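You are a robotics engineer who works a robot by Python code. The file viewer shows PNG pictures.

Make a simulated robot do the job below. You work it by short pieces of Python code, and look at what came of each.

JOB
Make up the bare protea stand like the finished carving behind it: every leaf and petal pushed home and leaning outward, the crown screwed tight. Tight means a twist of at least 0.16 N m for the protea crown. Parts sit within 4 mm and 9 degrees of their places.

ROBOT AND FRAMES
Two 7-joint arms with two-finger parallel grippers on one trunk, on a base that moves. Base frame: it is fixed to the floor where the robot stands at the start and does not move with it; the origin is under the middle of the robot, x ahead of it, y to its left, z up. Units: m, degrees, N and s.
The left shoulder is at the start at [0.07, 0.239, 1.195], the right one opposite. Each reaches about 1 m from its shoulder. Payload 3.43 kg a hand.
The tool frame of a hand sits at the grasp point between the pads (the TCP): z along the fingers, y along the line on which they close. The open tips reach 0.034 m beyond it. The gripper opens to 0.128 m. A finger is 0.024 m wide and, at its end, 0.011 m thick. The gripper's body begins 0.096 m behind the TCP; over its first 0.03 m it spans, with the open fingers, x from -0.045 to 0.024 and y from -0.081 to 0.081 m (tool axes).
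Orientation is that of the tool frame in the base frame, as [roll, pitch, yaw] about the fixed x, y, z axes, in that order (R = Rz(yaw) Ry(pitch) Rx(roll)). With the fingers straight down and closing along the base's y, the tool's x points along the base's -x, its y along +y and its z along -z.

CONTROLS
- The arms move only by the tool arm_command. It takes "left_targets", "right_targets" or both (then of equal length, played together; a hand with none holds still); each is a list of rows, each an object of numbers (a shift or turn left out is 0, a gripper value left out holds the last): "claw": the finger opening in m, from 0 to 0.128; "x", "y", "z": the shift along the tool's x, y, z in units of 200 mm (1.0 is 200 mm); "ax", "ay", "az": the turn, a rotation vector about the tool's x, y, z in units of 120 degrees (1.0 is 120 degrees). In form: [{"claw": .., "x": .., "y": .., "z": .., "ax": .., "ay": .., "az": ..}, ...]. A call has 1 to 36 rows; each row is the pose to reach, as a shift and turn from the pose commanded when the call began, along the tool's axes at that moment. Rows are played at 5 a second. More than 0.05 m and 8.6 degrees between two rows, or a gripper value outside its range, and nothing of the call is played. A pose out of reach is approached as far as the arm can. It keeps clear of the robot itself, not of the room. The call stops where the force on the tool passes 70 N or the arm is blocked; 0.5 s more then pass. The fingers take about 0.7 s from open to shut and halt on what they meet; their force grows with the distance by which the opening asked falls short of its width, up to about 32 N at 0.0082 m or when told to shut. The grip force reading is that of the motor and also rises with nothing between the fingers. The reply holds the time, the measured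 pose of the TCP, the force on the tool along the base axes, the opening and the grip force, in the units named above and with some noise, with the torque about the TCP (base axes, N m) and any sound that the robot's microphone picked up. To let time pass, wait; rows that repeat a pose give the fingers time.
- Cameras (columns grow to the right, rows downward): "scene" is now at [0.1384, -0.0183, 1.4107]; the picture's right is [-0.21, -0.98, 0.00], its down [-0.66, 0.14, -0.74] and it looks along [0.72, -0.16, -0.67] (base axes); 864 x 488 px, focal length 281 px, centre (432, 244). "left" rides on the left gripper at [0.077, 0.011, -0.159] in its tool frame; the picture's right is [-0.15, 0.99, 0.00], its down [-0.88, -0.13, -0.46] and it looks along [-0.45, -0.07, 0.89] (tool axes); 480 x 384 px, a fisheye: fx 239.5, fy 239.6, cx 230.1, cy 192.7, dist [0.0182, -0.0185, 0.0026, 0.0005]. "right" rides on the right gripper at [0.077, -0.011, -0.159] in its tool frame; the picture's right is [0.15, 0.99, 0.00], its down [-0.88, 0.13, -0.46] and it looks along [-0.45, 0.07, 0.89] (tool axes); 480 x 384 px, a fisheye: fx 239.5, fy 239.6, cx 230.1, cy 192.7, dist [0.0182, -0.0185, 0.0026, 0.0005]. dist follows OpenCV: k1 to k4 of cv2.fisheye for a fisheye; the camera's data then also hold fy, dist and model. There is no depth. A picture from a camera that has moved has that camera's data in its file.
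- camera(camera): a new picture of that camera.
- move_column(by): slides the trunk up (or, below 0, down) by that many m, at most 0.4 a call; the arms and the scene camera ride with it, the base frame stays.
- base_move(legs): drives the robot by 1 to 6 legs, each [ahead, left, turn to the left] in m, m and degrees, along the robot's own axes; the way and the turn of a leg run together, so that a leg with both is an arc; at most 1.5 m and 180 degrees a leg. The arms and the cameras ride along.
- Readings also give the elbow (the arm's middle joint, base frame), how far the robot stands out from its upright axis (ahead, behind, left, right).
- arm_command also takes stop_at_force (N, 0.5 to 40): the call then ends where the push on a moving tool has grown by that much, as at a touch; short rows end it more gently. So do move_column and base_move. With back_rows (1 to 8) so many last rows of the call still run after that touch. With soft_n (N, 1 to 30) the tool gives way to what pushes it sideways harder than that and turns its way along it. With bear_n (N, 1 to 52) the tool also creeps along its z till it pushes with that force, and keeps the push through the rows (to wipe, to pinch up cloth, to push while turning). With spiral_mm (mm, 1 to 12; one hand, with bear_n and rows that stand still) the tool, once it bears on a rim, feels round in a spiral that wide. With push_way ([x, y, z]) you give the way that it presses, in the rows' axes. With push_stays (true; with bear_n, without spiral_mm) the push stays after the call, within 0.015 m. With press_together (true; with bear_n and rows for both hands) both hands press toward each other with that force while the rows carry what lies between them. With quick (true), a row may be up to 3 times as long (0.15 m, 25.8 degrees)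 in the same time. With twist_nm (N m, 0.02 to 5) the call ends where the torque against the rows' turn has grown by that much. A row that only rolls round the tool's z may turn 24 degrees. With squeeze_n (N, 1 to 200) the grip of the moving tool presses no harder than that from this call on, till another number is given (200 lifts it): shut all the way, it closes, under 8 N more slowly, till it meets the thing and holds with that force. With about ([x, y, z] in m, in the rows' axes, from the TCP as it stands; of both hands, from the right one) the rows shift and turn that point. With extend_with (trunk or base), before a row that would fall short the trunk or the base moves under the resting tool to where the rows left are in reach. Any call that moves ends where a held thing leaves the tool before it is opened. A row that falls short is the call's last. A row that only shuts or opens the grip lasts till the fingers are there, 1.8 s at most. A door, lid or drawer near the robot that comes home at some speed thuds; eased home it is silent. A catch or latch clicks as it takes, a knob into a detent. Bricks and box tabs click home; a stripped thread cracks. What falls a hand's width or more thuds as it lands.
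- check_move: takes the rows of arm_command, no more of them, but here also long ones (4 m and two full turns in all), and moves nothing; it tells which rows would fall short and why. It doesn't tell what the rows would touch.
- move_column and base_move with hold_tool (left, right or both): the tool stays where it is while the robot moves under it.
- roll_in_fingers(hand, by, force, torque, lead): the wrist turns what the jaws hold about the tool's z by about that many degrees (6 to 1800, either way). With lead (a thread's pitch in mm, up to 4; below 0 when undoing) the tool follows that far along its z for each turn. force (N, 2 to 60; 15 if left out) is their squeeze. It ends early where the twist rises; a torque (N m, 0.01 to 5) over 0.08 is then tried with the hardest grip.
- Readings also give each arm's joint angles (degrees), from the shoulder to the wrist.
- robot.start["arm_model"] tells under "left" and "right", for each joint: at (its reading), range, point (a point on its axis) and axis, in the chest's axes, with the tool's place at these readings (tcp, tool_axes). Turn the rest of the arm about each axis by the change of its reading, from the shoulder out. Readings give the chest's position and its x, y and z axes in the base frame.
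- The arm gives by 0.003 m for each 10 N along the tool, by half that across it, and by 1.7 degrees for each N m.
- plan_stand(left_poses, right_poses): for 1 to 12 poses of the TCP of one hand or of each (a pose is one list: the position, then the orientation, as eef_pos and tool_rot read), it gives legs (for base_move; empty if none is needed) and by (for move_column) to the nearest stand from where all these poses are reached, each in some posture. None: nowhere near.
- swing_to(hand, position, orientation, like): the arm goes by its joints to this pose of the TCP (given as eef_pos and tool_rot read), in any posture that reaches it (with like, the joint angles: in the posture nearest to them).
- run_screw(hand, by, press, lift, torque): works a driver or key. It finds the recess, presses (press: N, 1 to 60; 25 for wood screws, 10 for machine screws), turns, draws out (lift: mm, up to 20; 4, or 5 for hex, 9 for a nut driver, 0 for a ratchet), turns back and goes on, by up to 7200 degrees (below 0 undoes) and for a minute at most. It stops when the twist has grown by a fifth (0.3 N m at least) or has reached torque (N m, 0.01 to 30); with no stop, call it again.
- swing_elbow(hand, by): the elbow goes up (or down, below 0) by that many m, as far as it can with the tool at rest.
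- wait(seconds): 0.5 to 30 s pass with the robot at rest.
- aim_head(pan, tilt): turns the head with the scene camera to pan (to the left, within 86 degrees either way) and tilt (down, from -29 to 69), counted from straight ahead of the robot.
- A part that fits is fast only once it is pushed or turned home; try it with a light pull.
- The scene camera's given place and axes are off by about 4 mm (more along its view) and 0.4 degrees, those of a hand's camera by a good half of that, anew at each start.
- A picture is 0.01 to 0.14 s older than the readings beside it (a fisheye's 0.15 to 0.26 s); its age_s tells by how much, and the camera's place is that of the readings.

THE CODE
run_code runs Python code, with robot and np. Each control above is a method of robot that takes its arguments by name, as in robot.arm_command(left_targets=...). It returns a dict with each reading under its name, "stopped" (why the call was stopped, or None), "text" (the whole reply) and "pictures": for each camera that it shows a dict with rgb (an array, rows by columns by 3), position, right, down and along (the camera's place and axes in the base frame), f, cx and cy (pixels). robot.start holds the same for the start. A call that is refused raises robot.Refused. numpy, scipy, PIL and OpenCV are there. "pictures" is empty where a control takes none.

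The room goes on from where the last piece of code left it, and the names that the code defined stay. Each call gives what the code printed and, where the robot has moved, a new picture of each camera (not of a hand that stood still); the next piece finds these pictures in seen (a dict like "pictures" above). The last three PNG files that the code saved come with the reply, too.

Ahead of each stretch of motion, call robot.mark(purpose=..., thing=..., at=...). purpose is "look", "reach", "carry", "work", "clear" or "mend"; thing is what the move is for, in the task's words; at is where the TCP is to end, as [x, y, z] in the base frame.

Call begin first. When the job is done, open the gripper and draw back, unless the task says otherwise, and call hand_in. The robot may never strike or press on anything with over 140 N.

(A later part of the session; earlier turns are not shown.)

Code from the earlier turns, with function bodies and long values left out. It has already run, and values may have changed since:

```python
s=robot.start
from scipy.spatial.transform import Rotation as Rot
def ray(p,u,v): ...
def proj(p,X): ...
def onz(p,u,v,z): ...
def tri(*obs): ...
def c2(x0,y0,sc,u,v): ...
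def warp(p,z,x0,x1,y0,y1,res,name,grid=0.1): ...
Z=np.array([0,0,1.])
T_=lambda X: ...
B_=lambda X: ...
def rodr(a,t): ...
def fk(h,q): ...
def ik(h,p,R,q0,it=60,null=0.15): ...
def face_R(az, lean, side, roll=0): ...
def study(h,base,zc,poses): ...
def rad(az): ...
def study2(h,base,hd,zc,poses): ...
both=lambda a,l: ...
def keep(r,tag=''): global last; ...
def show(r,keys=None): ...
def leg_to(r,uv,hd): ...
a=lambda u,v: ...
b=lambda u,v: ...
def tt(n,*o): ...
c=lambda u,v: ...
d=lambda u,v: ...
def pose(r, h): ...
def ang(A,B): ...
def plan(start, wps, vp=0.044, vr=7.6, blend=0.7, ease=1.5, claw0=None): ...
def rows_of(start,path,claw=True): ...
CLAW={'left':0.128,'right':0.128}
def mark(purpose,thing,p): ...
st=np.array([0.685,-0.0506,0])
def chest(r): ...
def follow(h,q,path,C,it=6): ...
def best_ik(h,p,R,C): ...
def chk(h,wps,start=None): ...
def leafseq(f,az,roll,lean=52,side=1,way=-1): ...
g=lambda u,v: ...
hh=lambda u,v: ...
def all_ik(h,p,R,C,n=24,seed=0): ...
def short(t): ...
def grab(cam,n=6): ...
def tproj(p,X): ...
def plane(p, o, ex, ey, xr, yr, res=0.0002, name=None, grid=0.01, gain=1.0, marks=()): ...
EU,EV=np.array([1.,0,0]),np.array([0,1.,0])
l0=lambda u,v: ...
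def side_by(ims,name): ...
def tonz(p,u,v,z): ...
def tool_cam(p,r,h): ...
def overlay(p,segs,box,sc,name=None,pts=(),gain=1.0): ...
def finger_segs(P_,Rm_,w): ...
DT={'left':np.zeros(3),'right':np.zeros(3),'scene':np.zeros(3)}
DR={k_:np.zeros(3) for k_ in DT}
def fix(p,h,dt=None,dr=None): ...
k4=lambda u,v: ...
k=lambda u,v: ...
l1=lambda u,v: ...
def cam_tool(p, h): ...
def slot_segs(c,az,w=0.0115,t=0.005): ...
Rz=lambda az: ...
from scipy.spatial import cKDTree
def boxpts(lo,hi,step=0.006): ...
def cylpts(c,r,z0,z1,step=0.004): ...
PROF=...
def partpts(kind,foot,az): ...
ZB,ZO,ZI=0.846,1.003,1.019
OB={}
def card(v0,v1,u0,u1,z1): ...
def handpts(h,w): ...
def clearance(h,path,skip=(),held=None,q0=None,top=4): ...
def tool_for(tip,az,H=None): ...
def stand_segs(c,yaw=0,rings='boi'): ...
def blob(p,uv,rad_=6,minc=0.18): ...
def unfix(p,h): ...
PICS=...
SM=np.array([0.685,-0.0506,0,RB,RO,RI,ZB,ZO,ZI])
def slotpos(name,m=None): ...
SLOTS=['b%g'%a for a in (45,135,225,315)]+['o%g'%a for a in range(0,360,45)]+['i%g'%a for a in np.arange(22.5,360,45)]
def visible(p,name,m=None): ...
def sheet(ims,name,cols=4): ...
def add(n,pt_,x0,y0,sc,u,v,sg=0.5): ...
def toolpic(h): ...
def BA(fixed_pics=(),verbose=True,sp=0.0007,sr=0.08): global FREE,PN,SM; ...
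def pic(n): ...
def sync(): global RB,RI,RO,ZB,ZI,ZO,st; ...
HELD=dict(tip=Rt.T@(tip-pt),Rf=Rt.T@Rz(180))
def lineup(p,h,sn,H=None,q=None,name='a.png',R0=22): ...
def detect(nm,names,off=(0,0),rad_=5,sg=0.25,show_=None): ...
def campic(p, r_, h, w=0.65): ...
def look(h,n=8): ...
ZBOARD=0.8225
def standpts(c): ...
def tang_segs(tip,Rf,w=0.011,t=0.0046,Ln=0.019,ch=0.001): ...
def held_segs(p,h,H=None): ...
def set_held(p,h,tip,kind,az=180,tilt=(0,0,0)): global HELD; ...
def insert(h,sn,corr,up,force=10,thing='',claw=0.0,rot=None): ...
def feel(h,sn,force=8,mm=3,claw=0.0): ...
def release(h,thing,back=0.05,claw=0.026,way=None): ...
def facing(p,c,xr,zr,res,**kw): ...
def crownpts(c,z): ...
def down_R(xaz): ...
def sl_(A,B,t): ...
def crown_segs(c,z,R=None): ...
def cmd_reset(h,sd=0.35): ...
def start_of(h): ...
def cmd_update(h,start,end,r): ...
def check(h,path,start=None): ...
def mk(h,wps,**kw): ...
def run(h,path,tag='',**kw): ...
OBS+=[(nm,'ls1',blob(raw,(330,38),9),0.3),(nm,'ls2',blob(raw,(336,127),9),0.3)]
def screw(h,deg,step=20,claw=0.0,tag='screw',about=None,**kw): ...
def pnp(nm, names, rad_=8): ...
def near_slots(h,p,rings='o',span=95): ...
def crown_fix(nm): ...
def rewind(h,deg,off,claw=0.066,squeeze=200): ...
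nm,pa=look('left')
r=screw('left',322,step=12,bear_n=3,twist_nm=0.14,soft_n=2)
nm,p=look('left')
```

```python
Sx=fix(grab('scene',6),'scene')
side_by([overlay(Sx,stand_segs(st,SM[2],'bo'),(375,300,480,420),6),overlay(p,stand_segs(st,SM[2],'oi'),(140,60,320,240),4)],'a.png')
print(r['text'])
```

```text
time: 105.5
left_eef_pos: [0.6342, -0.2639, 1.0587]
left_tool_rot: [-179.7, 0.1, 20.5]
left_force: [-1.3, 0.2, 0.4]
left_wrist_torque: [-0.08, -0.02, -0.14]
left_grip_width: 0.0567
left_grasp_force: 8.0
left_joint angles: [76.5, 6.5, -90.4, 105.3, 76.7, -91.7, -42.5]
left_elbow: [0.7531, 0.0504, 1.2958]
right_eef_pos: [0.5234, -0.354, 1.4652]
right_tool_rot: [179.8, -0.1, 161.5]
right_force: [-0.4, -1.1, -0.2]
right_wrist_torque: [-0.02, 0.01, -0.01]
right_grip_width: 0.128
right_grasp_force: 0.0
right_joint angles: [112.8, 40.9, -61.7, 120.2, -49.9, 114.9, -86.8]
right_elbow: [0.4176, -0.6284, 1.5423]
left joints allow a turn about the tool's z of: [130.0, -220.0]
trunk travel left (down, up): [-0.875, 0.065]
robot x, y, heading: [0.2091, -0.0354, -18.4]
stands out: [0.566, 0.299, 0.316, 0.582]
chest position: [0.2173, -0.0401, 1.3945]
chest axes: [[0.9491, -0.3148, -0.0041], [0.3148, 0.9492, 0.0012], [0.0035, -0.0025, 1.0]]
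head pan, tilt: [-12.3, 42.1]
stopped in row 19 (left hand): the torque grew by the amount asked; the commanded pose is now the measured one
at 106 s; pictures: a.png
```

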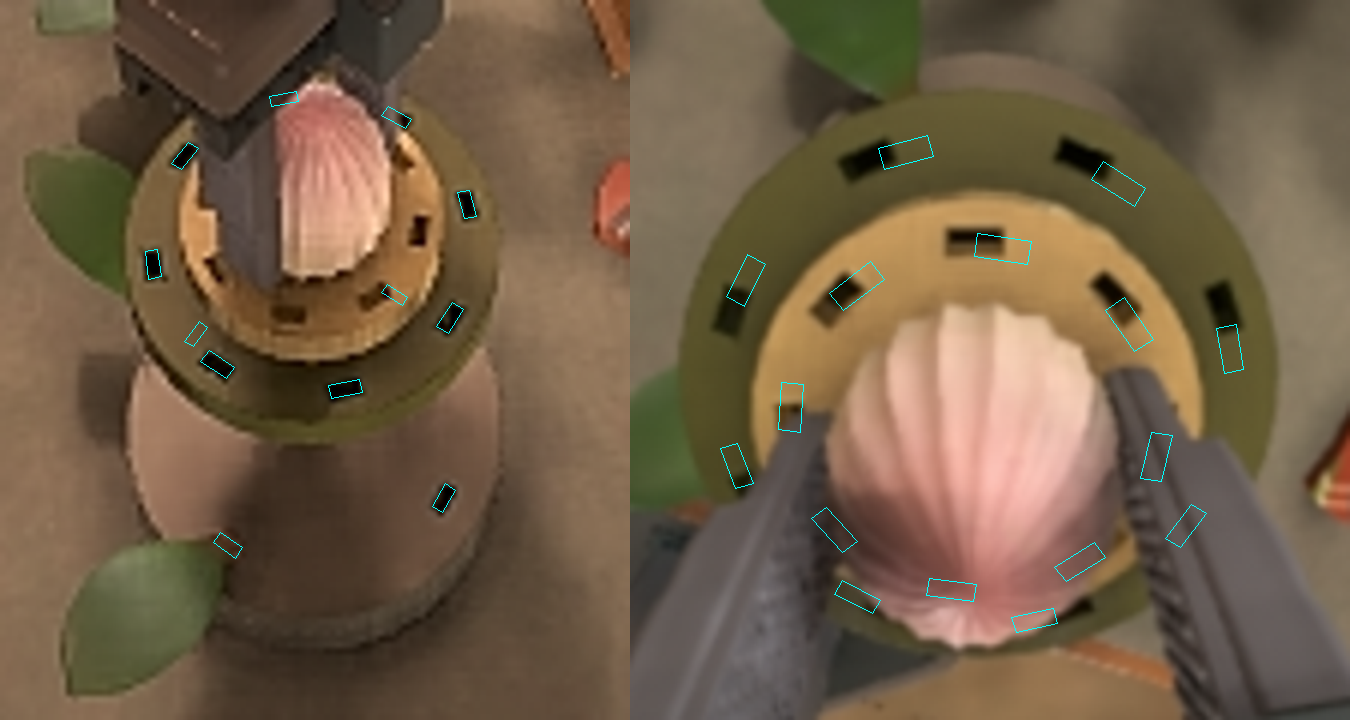

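```python
def nudge(deg):
    rows=[dict(az=float(a/120),claw=0.0) for a in np.linspace(0,deg,4)[1:]]+[dict(az=deg/120,claw=0.0)]*2
    r=robot.arm_command(left_targets=rows); keep(r,'nudge'); cmd_reset('left',0.2)
    print(r['stopped'],r['time'],'yaw',r['left_tool_rot'][2],'M',r['left_wrist_torque'],'F',r['left_force'],r['left_grip_width'],r['left_grasp_force'],[(k_,r[k_]) for k_ in r if k_ not in s and 'right' not in k_ and 'allow' not in k_]); return r
r=nudge(6); nm,p=look('left'); off=crown_fix(nm); pa=p
overlay(p,stand_segs(st,SM[2],'oi'),(140,60,320,240),5,'a.png')
```

```text
None 106.6 yaw 16.5 M [-0.01, 0.03, 0.19] F [-1.6, 0.0, -0.6] 0.0567 8.3 [('left_mean force', [-1.83, -0.03, -0.06])]
L32 stud foot in tool mm [ 0.55  0.81 41.58] res 0.76
at 107 s; pictures: scene, left, a.png
```

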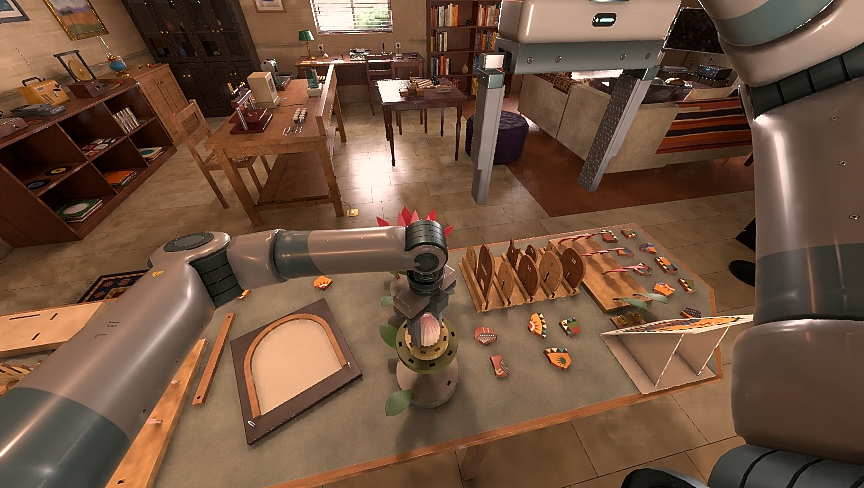

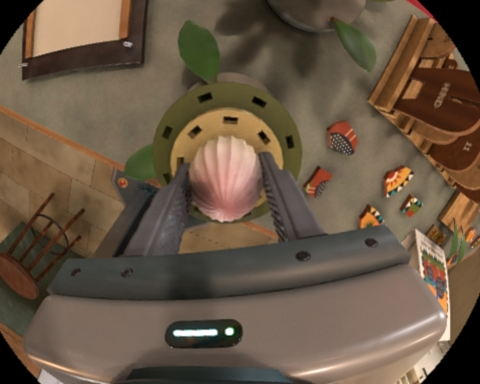

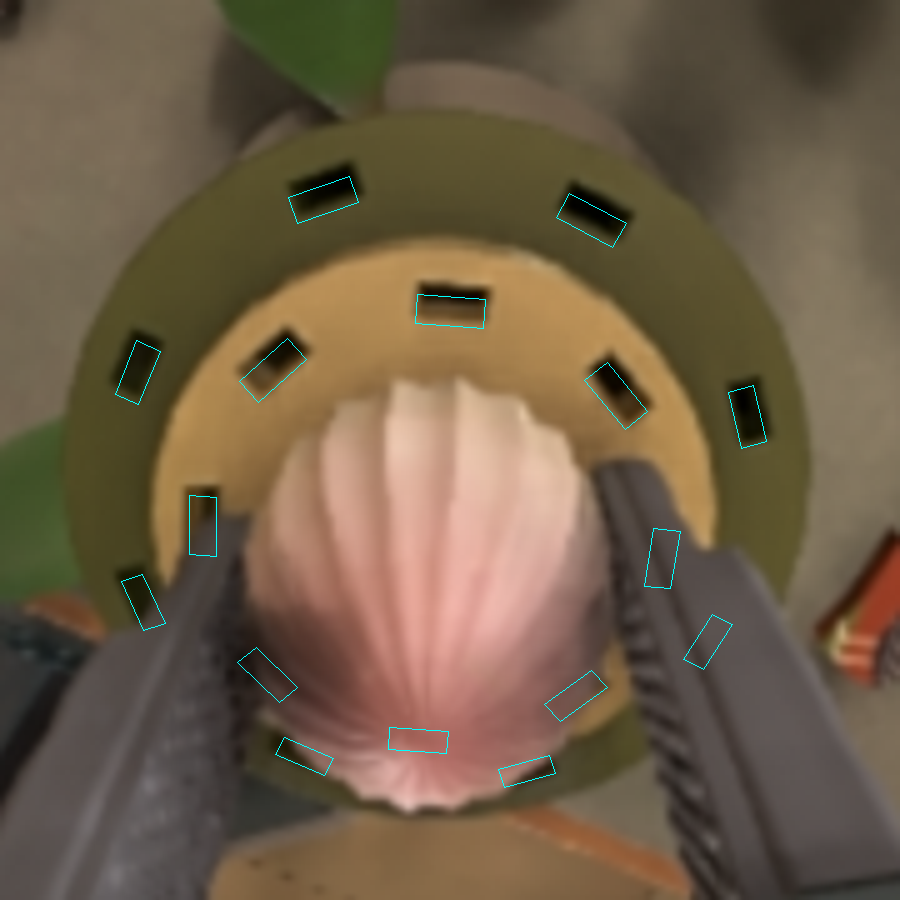

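```python
r=nudge(9); nm,p=look('left'); off=crown_fix(nm)
side_by([overlay(q_,[],(180,105,275,230),6) for q_ in (pa,p)],'a.png')
```

```text
None 107.8 yaw 7.7 M [-0.06, 0.05, 0.27] F [-1.1, 3.3, 0.4] 0.0571 7.9 [('left_mean force', [-0.92, 2.0, -0.06])]
L33 stud foot in tool mm [ 0.25  0.79 41.88] res 0.36
at 108 s; pictures: scene, left, a.png
```

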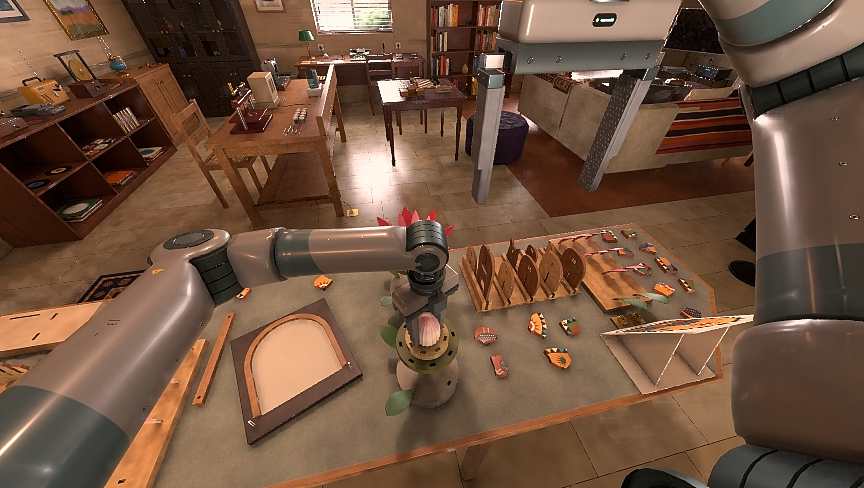

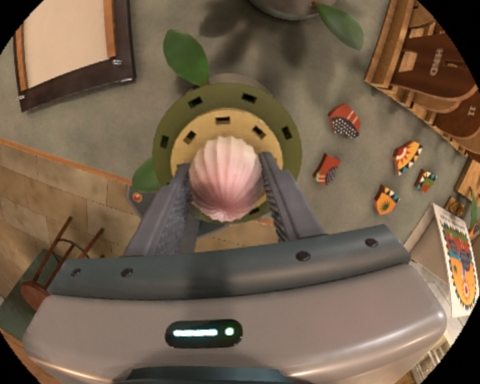

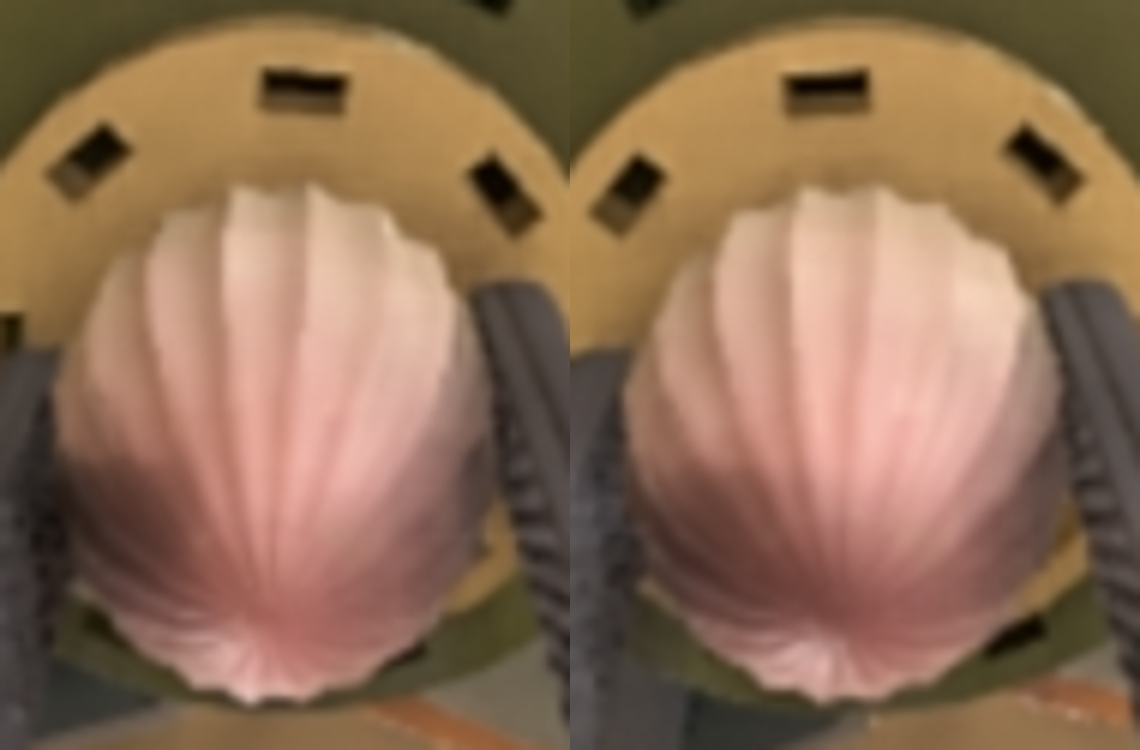

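```python
OB['crown']=crownpts(st,ZI)
cur=start_of('left'); mark('clear','protea crown',cur[0]+[0,0,0.075])
path=[(cur[0],cur[1],0.072)]+plan(cur,[(cur[0]+[0,0,0.08],cur[1],0.072)],claw0=0.072)
r=run('left',path,'release crown',squeeze_n=200)
nm,p=look('left'); names=[sn for sn in SLOTS if sn[0]=='o' and abs((float(sn[1:])-26+180)%360-180)<120]; detect(nm,names,rad_=6,sg=0.25)
PINK={'1a':(0.7042,0.6150),'1b':(0.7047,0.6815),'2a':(0.7985,0.6143),'2b':(0.7992,0.6810),'2c':(0.7998,0.7474),'3a':(0.8938,0.6136),'3b':(0.8942,0.6805),'3c':(0.8948,0.7470)}
for n,(u,v) in PINK.items(): OB['p'+n]=partpts('pink',(u,v,0.825),180)
side_by([plane(pic(n),(PINK[k_][0],PINK[k_][1],0),EU,Z,(-0.05,0.02),(0.815,0.94),0.0002,None) for n,k_ in [('L21','2c'),('L20','2c'),('R1','1a'),('R7','1a')]],'a.png')
```

```text
release crown | stopped: None | t 109.6 | p [ 0.6869 -0.0519  1.14  ] err mm [ 1.7 -0.6  1.1] deg 0.5 | F [ 0.8 -0.8  0. ] | w 0.0718 0.1 | q [83.4, 6.2, -85.5, 107.0, 84.9, -95.7, -54.1] 
o0 [242.8  94.6] [ 0.39 -1.85]
o45 [203.6  98.2] [ 0.1  -1.95]
o90 [180.6 127.6] [-0.26 -1.34]
o135 [186.1 162.4] [ 0.56 -0.34]
o270 [272.6 155.5] [-1.64  1.81]
o315 [271.6 119.7] [ 0.7  -1.55]
at 110 s; pictures: scene, left, a.png
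```

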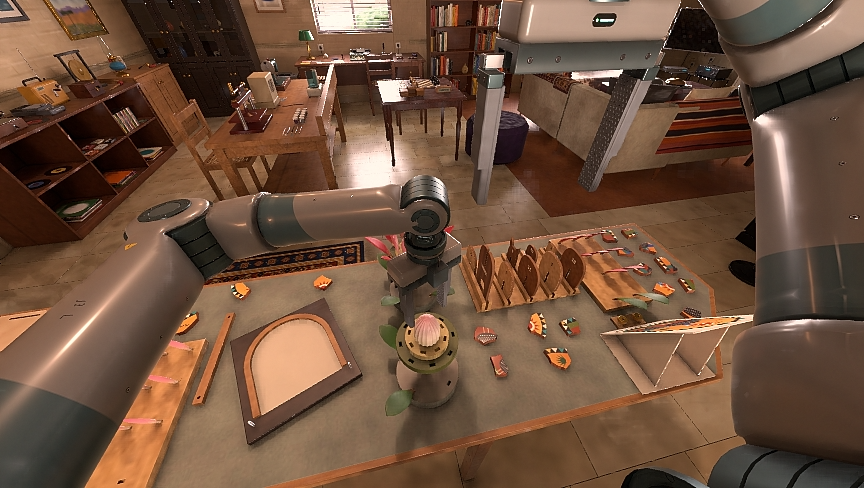

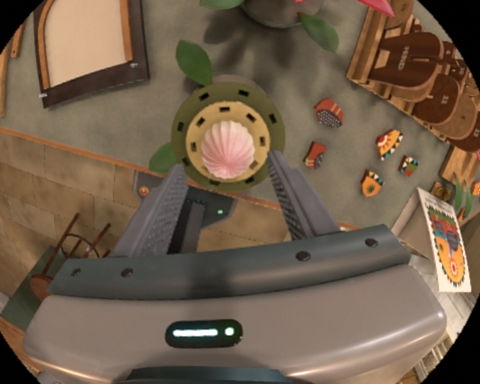

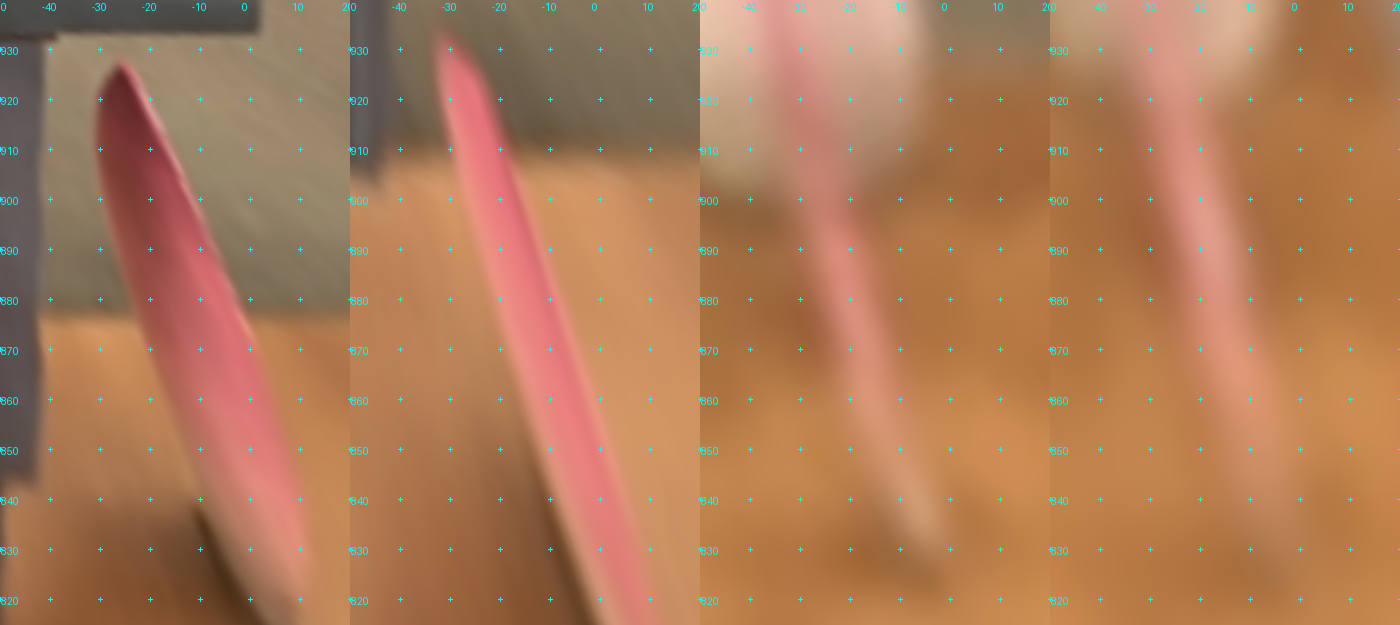

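```python
OBS[:]=[o for o in OBS if o[0]!=nm]
PROF['pink']=(np.array([[0,0],[.007,.025],[.015,.055],[.021,.08],[.026,.1025]]),0.028)
for n,(u,v) in PINK.items(): OB['p'+n]=partpts('pink',(u,v,0.825),180)
def pink_grasp(n,side,lean=12.5):
    return np.array([PINK[n][0]-0.0218,PINK[n][1],0.908]),face_R(180,lean,side)
pg,Rg=pink_grasp('1a',-1); cur=start_of('left')
wps=[(cur[0]+[0,0.08,0.01],sl_(cur[1],Rg,0.1),0.06),(pg-Rg[:,2]*0.15+[0,-0.12,0],Rg,0.03),(pg-Rg[:,2]*0.068,Rg,0.026,0.8)]
path=mk('left',wps); t=short(check('left',path+[(pg,Rg,0.02)])); print(len(path),t,clearance('left',path+[(pg,Rg,0.02)],top=5))
def part_segs(kind,foot,az):
    X=partpts(kind,foot,az); return [X[4::9],X[0::9],X[8::9]]
if t=='OK':
    mark('reach','pink petal',pg); r=run('left',path,'pre 1a'); nm,p=look('left')
    overlay(p,part_segs('pink',(*PINK['1a'],0.825),180)+finger_segs(*cam_tool(p,'left'),0.026),(170,90,290,210),7,'a.png')
```

```text
19 OK p1a-finger 9@20 | crown-finger 25@2 | p1b-finger 41@20 | boardL-finger 48@20 | table-finger 59@20
pre 1a | stopped: None | t 114.6 | p [0.6687 0.6135 0.9706] err mm [ 1.  -1.5 -3.8] deg 0.4 | F [ 0.6  0.6 -1.1] | w 0.0271 0.0 | q [55.7, 86.9, -85.7, 106.6, 72.8, -50.6, -64.5]
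at 115 s; pictures: scene, left, a.png
```

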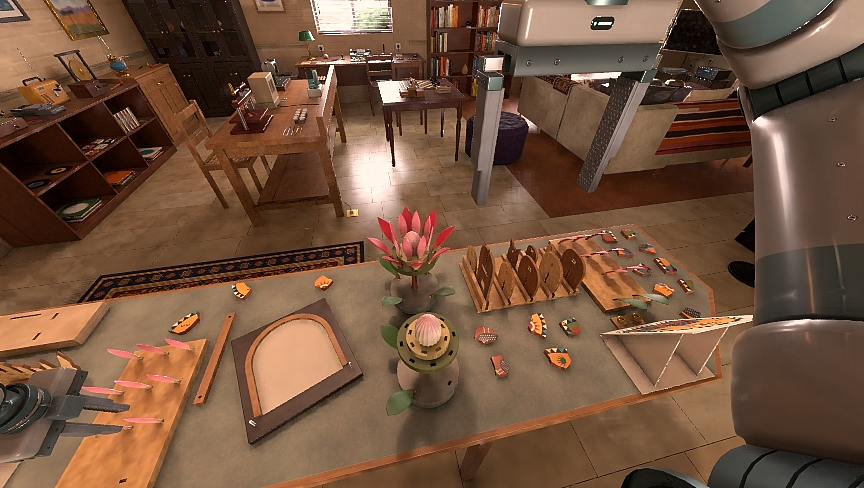

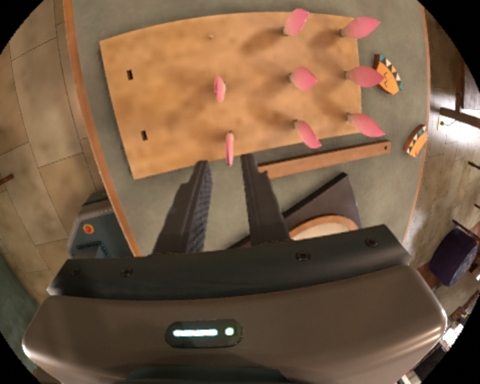

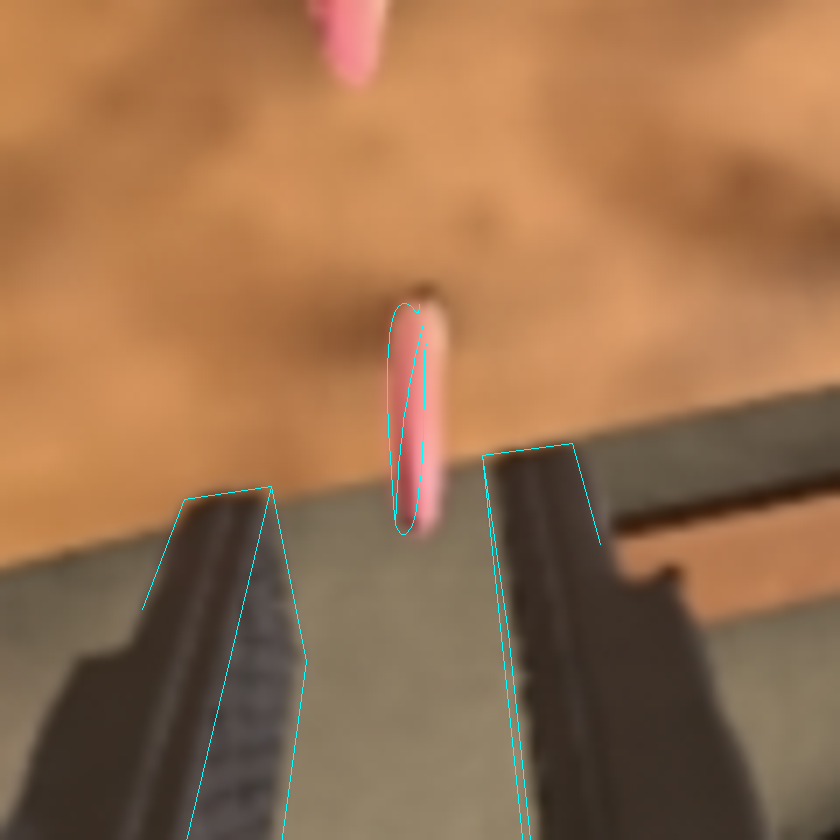

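```python
raw=PICS[nm][0]; OBS+=[(nm,'ls1',blob(raw,(144,135),7),0.25),(nm,'ls2',blob(raw,(130,75),7),0.25)]; add(nm,'cornerN',0,0,1,134.5,179.5,1.0); print(OBS[-3:])
BA(verbose=False); sync(); print(PN[nm][:3]*1000,DT['left'],DR['left'],SM,FREE['ls1'])
def pink_grasp(n,side,lean=12.5): return np.array([PINK[n][0]-0.0203,PINK[n][1],0.908]),face_R(180,lean,side)
pg,Rg=pink_grasp('1a',-1)
path=mk('left',[(pg,Rg,0.02)],vp=0.03)+[(pg,Rg,0.0)]
r=run('left',path,'grip 1a'); print(T_(r['left_wrist_torque'])); GR=pose(r,'left')
nm,pgp=look('left'); overlay(pgp,part_segs('pink',(*PINK['1a'],0.825),180)+slot_segs((*PINK['1a'],ZBOARD),0),(200,120,260,190),10,'a.png')
```

```text
[('L35', 'ls1', array([143.8177, 135.0619]), 0.25), ('L35', 'ls2', array([129.5   ,  74.4187]), 0.25), ('L35', 'cornerN', array([134., 179.]), 1.0)]
[-0.3109  0.1157 -0.0325] [ 0.0033 -0.0003 -0.0002] [-0.0033 -0.      0.0027] [ 0.6838 -0.0521 -0.5914  0.0681  0.0627  0.042   0.8399  1.0004  1.0168] [0.5946 0.6409 0.8224]
grip 1a | stopped: None | t 116.3 | p [0.6837 0.6153 0.9075] err mm [-0.2  0.3 -0.5] deg 0.4 | F [ 0.1 -1.   0.9] | w 0.0044 32.0 | q [57.4, 81.1, -94.0, 99.1, 71.1, -43.7, -63.9] 
[-0.0159 -0.0474 -0.02  ]
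at 116 s; pictures: scene, left, a.png
```

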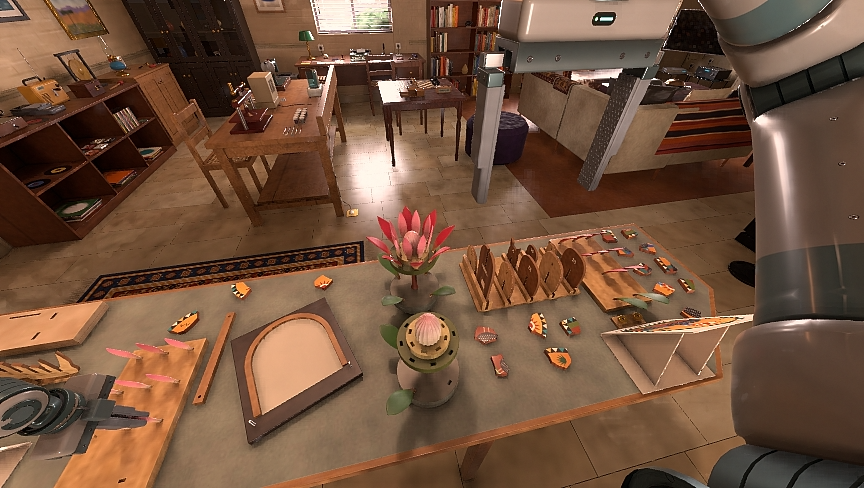

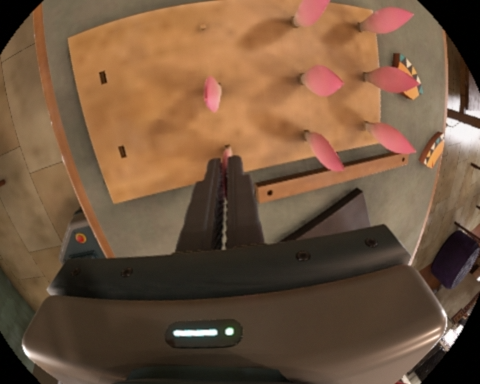

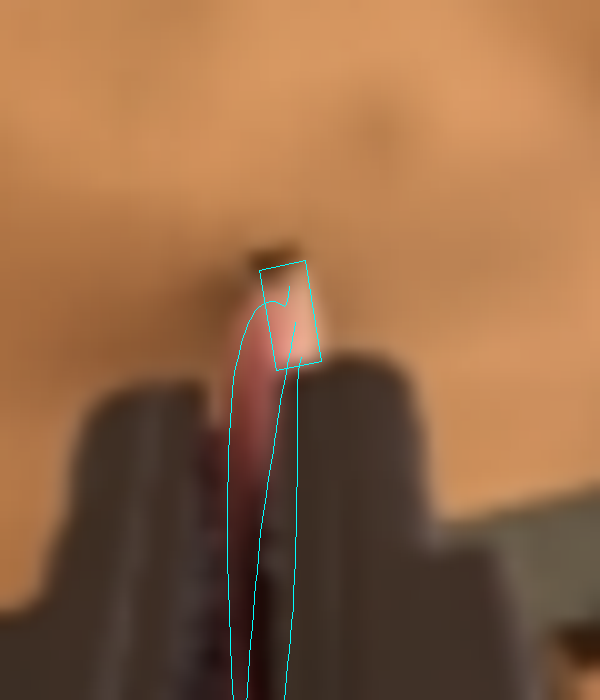

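```python
nmg=nm; raw=PICS[nm][0]; OBS+=[(nm,'ls1',blob(raw,(122,151),8),0.25),(nm,'ls2',blob(raw,(103,77),8),0.25)]
cur=start_of('left'); path=plan(cur,[(cur[0]+[0,0,0.06],cur[1],0.0)],claw0=0.0,vp=0.025)
mark('carry','pink petal',cur[0]+[0,0,0.06]); r=run('left',path,'lift 1a'); del OB['p1a']
nm,p=look('left',10); overlay(p,slot_segs((*PINK['1a'],ZBOARD),0),(200,110,260,180),10,'a.png')
```

```text
lift 1a | stopped: None | t 117.7 | p [0.6853 0.6142 0.9686] err mm [ 1.6 -1.   1.1] deg 0.3 | F [ 0.5  0.5 -0.2] | w 0.0046 32.3 | q [61.0, 85.1, -90.0, 104.2, 74.0, -51.1, -65.6]
at 118 s; pictures: scene, left, a.png
```

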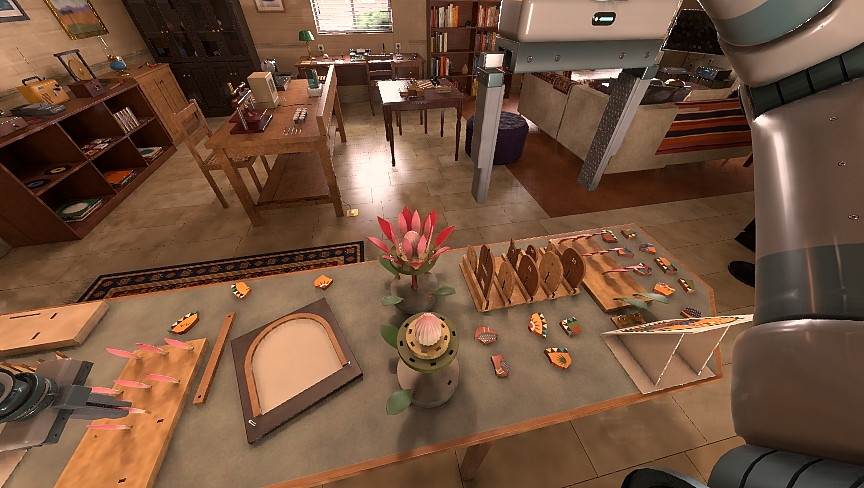

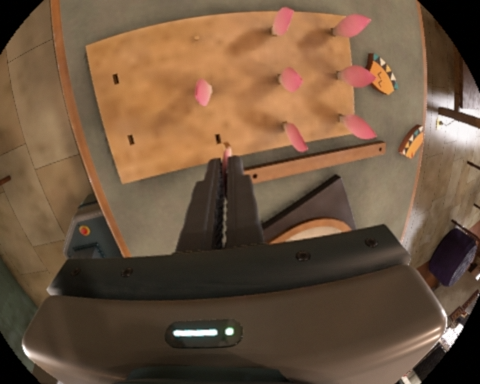

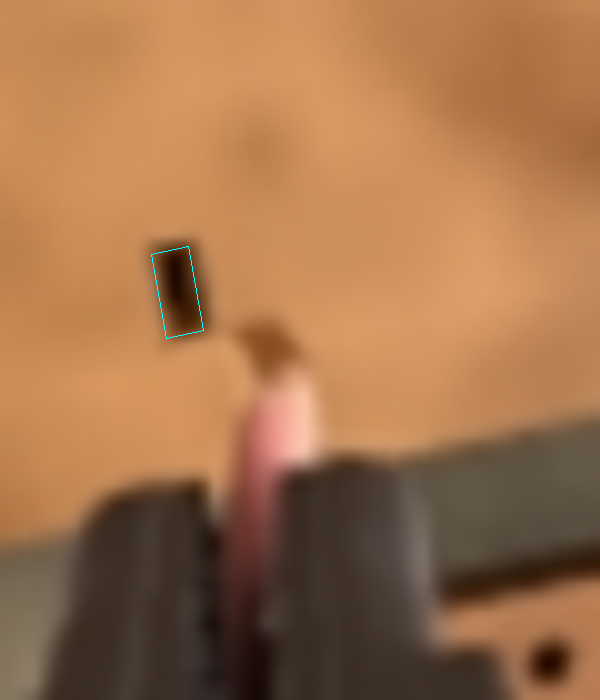

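```python
raw=PICS[nm][0]; OBS+=[(nm,'ls1',blob(raw,(131,139),7),0.25),(nm,'ls2',blob(raw,(115,79),7),0.25),(nm,'s1a',blob(raw,(217.5,139),7),0.25),(nm,'ruler',blob(raw,(255,176),4),0.3),(nmg,'ruler',blob(PICS[nmg][0],(270,193),4),0.3)]
OBS.append((nmg,'s1a',np.array(c2(200,120,10,283,305)),1.0))
BA(verbose=False); sync(); print(FREE['s1a'],PN[nmg][:3]*1000,PN[nm][:3]*1000)
s1a=tonz(pic(nm),*OBS[-4][2],ZBOARD); print(s1a)
set_held(pic(nmg),'left',s1a-[0,0,0.017],'pink')
p=pic(nm); side_by([overlay(p,sg,(213,132,243,165),18,gain=1.2) for sg in ([],held_segs(p,'left'))],'a.png')
```

```text
[0.7047 0.6149 0.8208] [ 0.6535  0.599  -0.3783] [-0.2706 -0.1189  0.2285]
[0.7045 0.6154 0.8225]
in hand [ 0.0007 -0.0017  0.1051]
at 118 s; pictures: a.png
```

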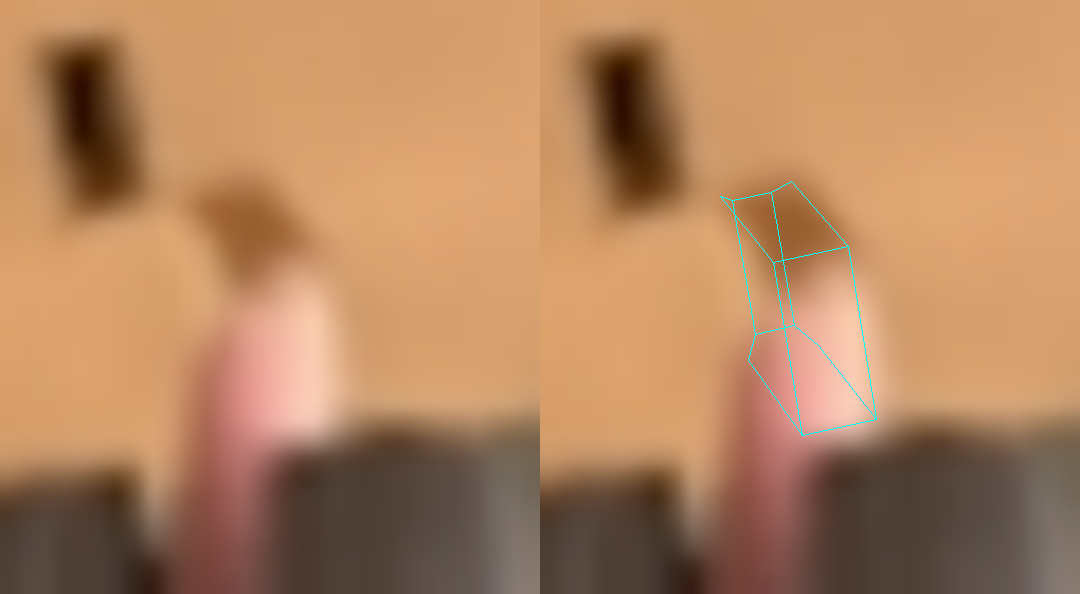

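```python
def carry_wps(h,sn,daz,vias,hover=0.007):
    slot=slotpos(sn); az=180+daz+SM[2]
    w=[(*tool_for(v[0],180+(az-180)*v[1]),0,*v[2:]) for v in vias]
    return w+[(*tool_for(slot+[0,0,0.035],az),0,0.8),(*tool_for(slot+[0,0,hover],az),0,0.4)]
def tipnow(h): P_,R_t=pose(last,h); return P_+R_t@HELD['tip']
def held_all(): 
    return np.vstack([HELD['pts']]+[HELD['tip']+HELD['Rf']@np.array([0,b_,z_]) for b_ in (-.005,.005) for z_ in (0,.008,.016)])
sn='i292.5'; t0=tipnow('left'); slot=slotpos(sn)
wps=carry_wps('left',sn,112.5,[(t0+[0,-0.06,0.09],0.15),(st+[0,0.2,1.12],0.75),(slot+[0,0.01,0.105],1.0)])
path=mk('left',wps,blend=0.6); t=short(check('left',path)); print(len(path),t,clearance('left',path,held=held_all(),top=5))
def hover_look(h,sn,name='a.png',rings='oi'):
    nm,p=look(h); az=float(sn[1:])+SM[2]
    names=[x for x in SLOTS if x[0] in rings and x!=sn and x not in OB and visible(p,x) and slot_free(p,h,x)]
    q,e=pnp(nm,names,7); pt,Rt=cam_tool(q,h); F=Rz(az); d_=F.T@(pt+Rt@HELD['tip']-slotpos(sn))*1000
    print(nm,dict(zip(names,e.tolist()))); print('pnp shift mm',np.round((pt-cam_tool(p,h)[0])*1000,1),'| tip-slot (out,tan,up)',np.round(d_,1),'| tilt',np.round(np.degrees(Rot.from_matrix(F.T@Rt@HELD['Rf']).as_rotvec()),1))
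    c_=tproj(q,slotpos(sn)); box=[int(c_[0]-16),int(c_[1]-16),int(c_[0]+16),int(c_[1]+16)]
    side_by([overlay(q,sum([slot_segs(slotpos(x),float(x[1:])+SM[2]) for x in names],[]),(int(c_[0]-75),int(c_[1]-75),int(c_[0]+75),int(c_[1]+75)),3),overlay(q,[],box,14,gain=1.3),overlay(q,held_segs(q,h)+slot_segs(slotpos(sn),az),box,14,gain=1.3)],name)
    return nm,q,d_
def slot_free(p,h,sn):
    # not hidden by the hand, the held part, the crown or set parts
    X=slotpos(sn); c=T_(p['position']); ln=X+(c-X)*np.linspace(0.03,0.9,120)[:,None]; pt,Rt=cam_tool(p,h); hp=handpts(h,max(CLAW[h],0.006))
    W=np.vstack([hp['finger'],hp['body']]+([held_all()] if CLAW[h]==0 else []))@Rt.T+pt
    O=np.vstack([W]+[v for k_,v in OB.items() if k_=='crown' or k_ in SLOTS])
    return cKDTree(O).query(ln)[0].min()>0.0065
if t=='OK':
    mark('carry','pink petal',tool_for(slot-[0,0,0.017],292.5)[0]); r=run('left',path,'carry'); nm,q,d_=hover_look('left',sn)
```

```text
24 OK stand-held 8@24 | crown-held 12@22 | crown-finger 30@24 | boardL-held 54@1 | p1b-held 57@1
carry | stopped: None | t 123.7 | p [ 0.7041 -0.1095  1.126 ] err mm [-3.3  0.7 -0.9] deg 0.4 | F [-0.  -0.6 -0.1] | w 0.0046 32.2 | q [94.2, -8.1, -99.6, 85.9, 99.7, -91.3, 114.2] 
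L38 {'o135': [0.69, 0.41], 'o180': [1.43, -3.66], 'o225': [-0.14, -0.06], 'o270': [0.17, 0.0], 'i157.5': [0.39, -2.59], 'i202.5': [-0.25, 0.29], 'i247.5': [-0.23, -0.14]}
pnp shift mm [-0.3 -1.   0.1] | tip-slot (out,tan,up) [-1.2 -4.6  6.6] | tilt [-0.2 -0.  -0.3]
at 124 s; pictures: scene, left, a.png
```

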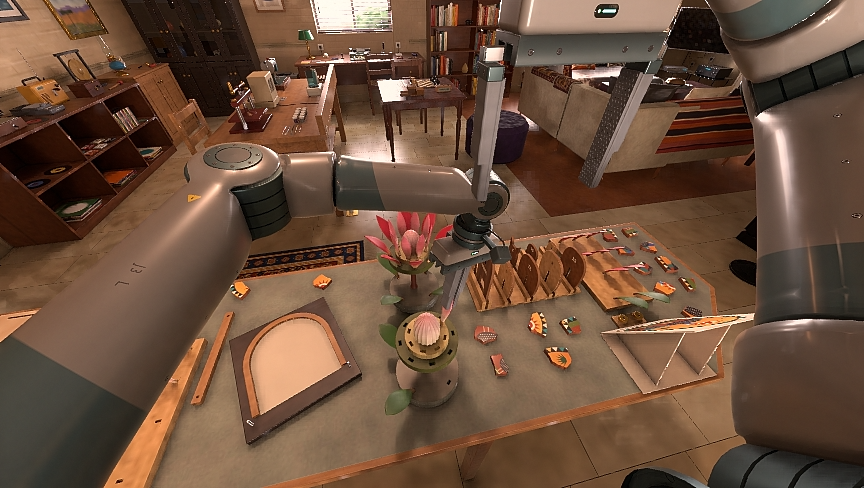

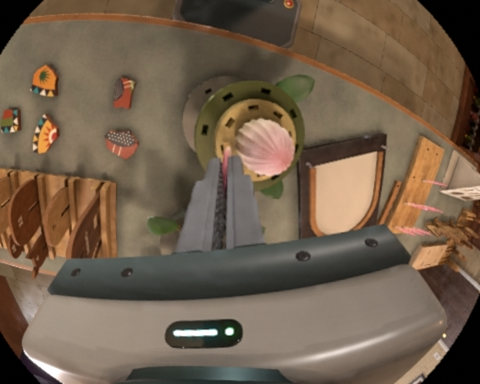

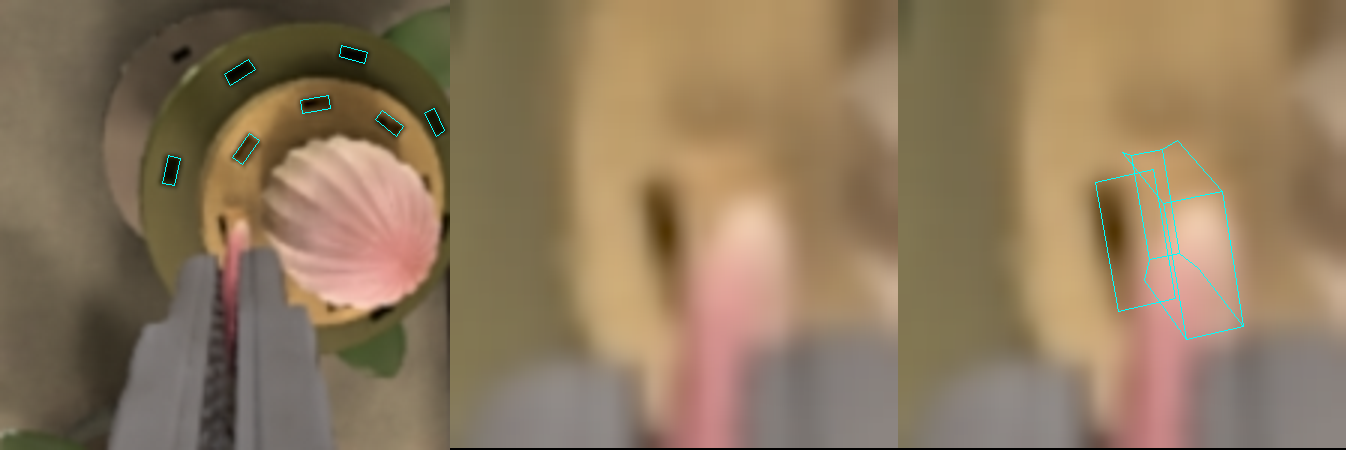

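```python
def insert(h,sn,corr,up,force=7,thing='',claw=0.0):
    az=float(sn[1:])+SM[2]; cur=start_of(h); c_=Rz(az)@np.array([corr[0],corr[1],0])*1e-3; p0=cur[0]+c_
    dzs=[max(0,up-4)*0.6e-3]+list(np.arange(max(up-2,2),up+26,4.0)*1e-3)
    path=[(p0-[0,0,dz],cur[1],claw) for dz in dzs]
    mark('work',thing+' into its slot',p0-[0,0,up*1e-3+0.017])
    r=robot.arm_command(**{h+'_targets':rows_of(cur,path)},stop_at_force=force); keep(r,'insert '+sn)
    P_,R2=pose(r,h); d_=Rz(az).T@(P_+R2@HELD['tip']-slotpos(sn))
    print('insert',sn,(r['stopped'] or 'no stop')[:30],'| t',r['time'],'| tip-slot (out,tan,up)',np.round(d_*1000,1),'| went down %.1f of %.1f'%((cur[0]-P_)[2]*1000,up+17),'| F',np.round(Rz(az).T@T_(r[h+'_force']),1),'| w',r[h+'_grip_width'])
    return d_
dd=insert('left',sn,-d_[:2],d_[2],thing='pink petal')
nm,q,d_=hover_look('left',sn)
```

```text
insert i292.5 stopped in row 8 (left hand):  | t 126.1 | tip-slot (out,tan,up) [ -0.    0.8 -16.8] | went down 22.8 of 23.6 | F [ 2.4 -1.7  1.3] | w 0.0046
L39 {'o135': [-0.87, -0.56], 'o180': [1.45, -3.45], 'o225': [-0.09, -0.02], 'o270': [0.27, 0.28], 'i157.5': [0.65, -1.95], 'i202.5': [-0.02, 0.45], 'i247.5': [0.03, -0.18]}
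pnp shift mm [-0.5 -0.  -0.6] | tip-slot (out,tan,up) [ -0.4  -0.1 -17.6] | tilt [-0.5 -0.4 -0.2]
at 126 s; pictures: scene, left, a.png
```

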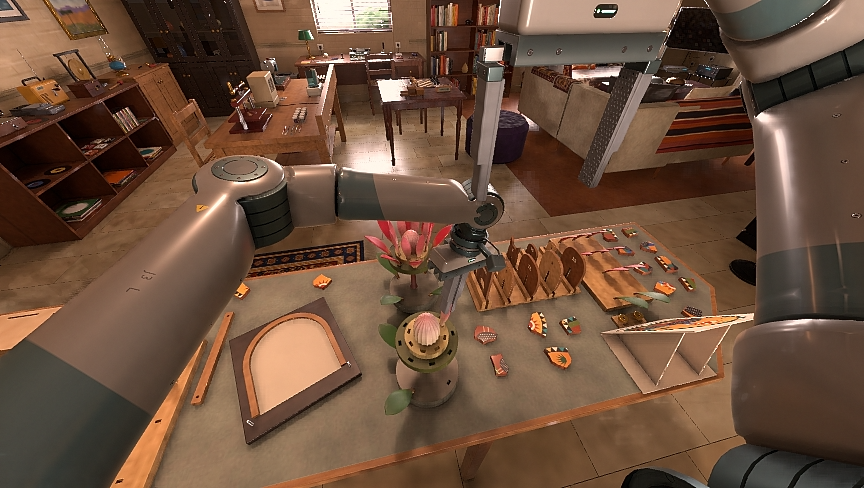

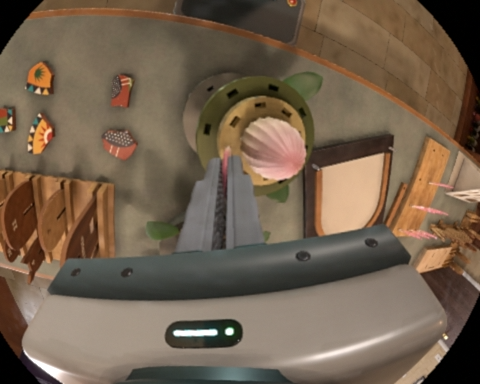

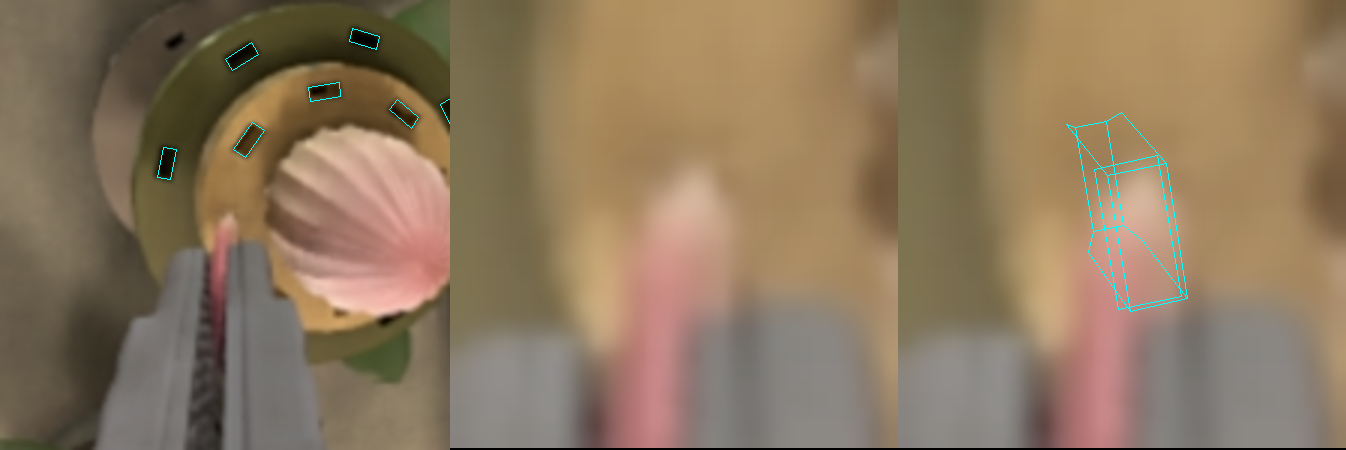

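```python
def run2(pl,pr,tag='',**kw):
    n=max(len(pl),len(pr)); pl=pl+[pl[-1]]*(n-len(pl)); pr=pr+[pr[-1]]*(n-len(pr)); sl,sr=start_of('left'),start_of('right')
    rl,rr=rows_of(sl,pl),rows_of(sr,pr); t=robot.check_move(left_targets=rl,right_targets=rr)['text']
    if 'every row' not in t: print(t); return None
    r=robot.arm_command(left_targets=rl,right_targets=rr,**kw); keep(r,tag)
    for h,s0,pa in (('left',sl,pl),('right',sr,pr)):
        CLAW[h]=pa[-1][2]
        if r['stopped'] is None: cmd_update(h,s0,pa[-1],r)
        else: cmd_reset(h)
        print(tag,h,r['stopped'],r['time'],pose(r,h)[0],'err',np.round((pose(r,h)[0]-pa[-1][0])*1000,1),r[h+'_joint angles'])
    return r
OB[sn]=partpts('pink',slotpos(sn)+[0,0,0.002],float(sn[1:]))
cur=start_of('left'); end=cur[0]-cur[1][:,2]*0.075
pl=[(cur[0],cur[1],0.014),(cur[0],cur[1],0.02)]+plan(cur,[(end,cur[1],0.02)],claw0=0.02,vp=0.015)
cmd_reset('right'); cr=start_of('right'); pr=plan(cr,[(np.array([0.62,-0.47,1.30]),down_R(180),0.07)],claw0=0.128,vp=0.047)
print(len(pl),len(pr)); mark('clear','pink petal',end); r=run2(pl,pr,'release')
nm,p=look('left'); overlay(p,part_segs('pink',slotpos(sn)+[0,0,0.002],292.5),(180,80,300,200),6,'a.png')
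```

```text
9 9
release left None 129.9 [ 0.7132 -0.1229  1.1755] err [-0.8  1.3 -1. ] [97.1, -9.4, -95.8, 81.9, 102.3, -95.6, 112.0]
release right None 129.9 [ 0.617  -0.4675  1.2999] err [-3.   2.5 -0.1] [106.7, 85.1, -81.8, 120.5, -75.8, 110.3, -142.2]
at 130 s; pictures: scene, right, left, a.png
```

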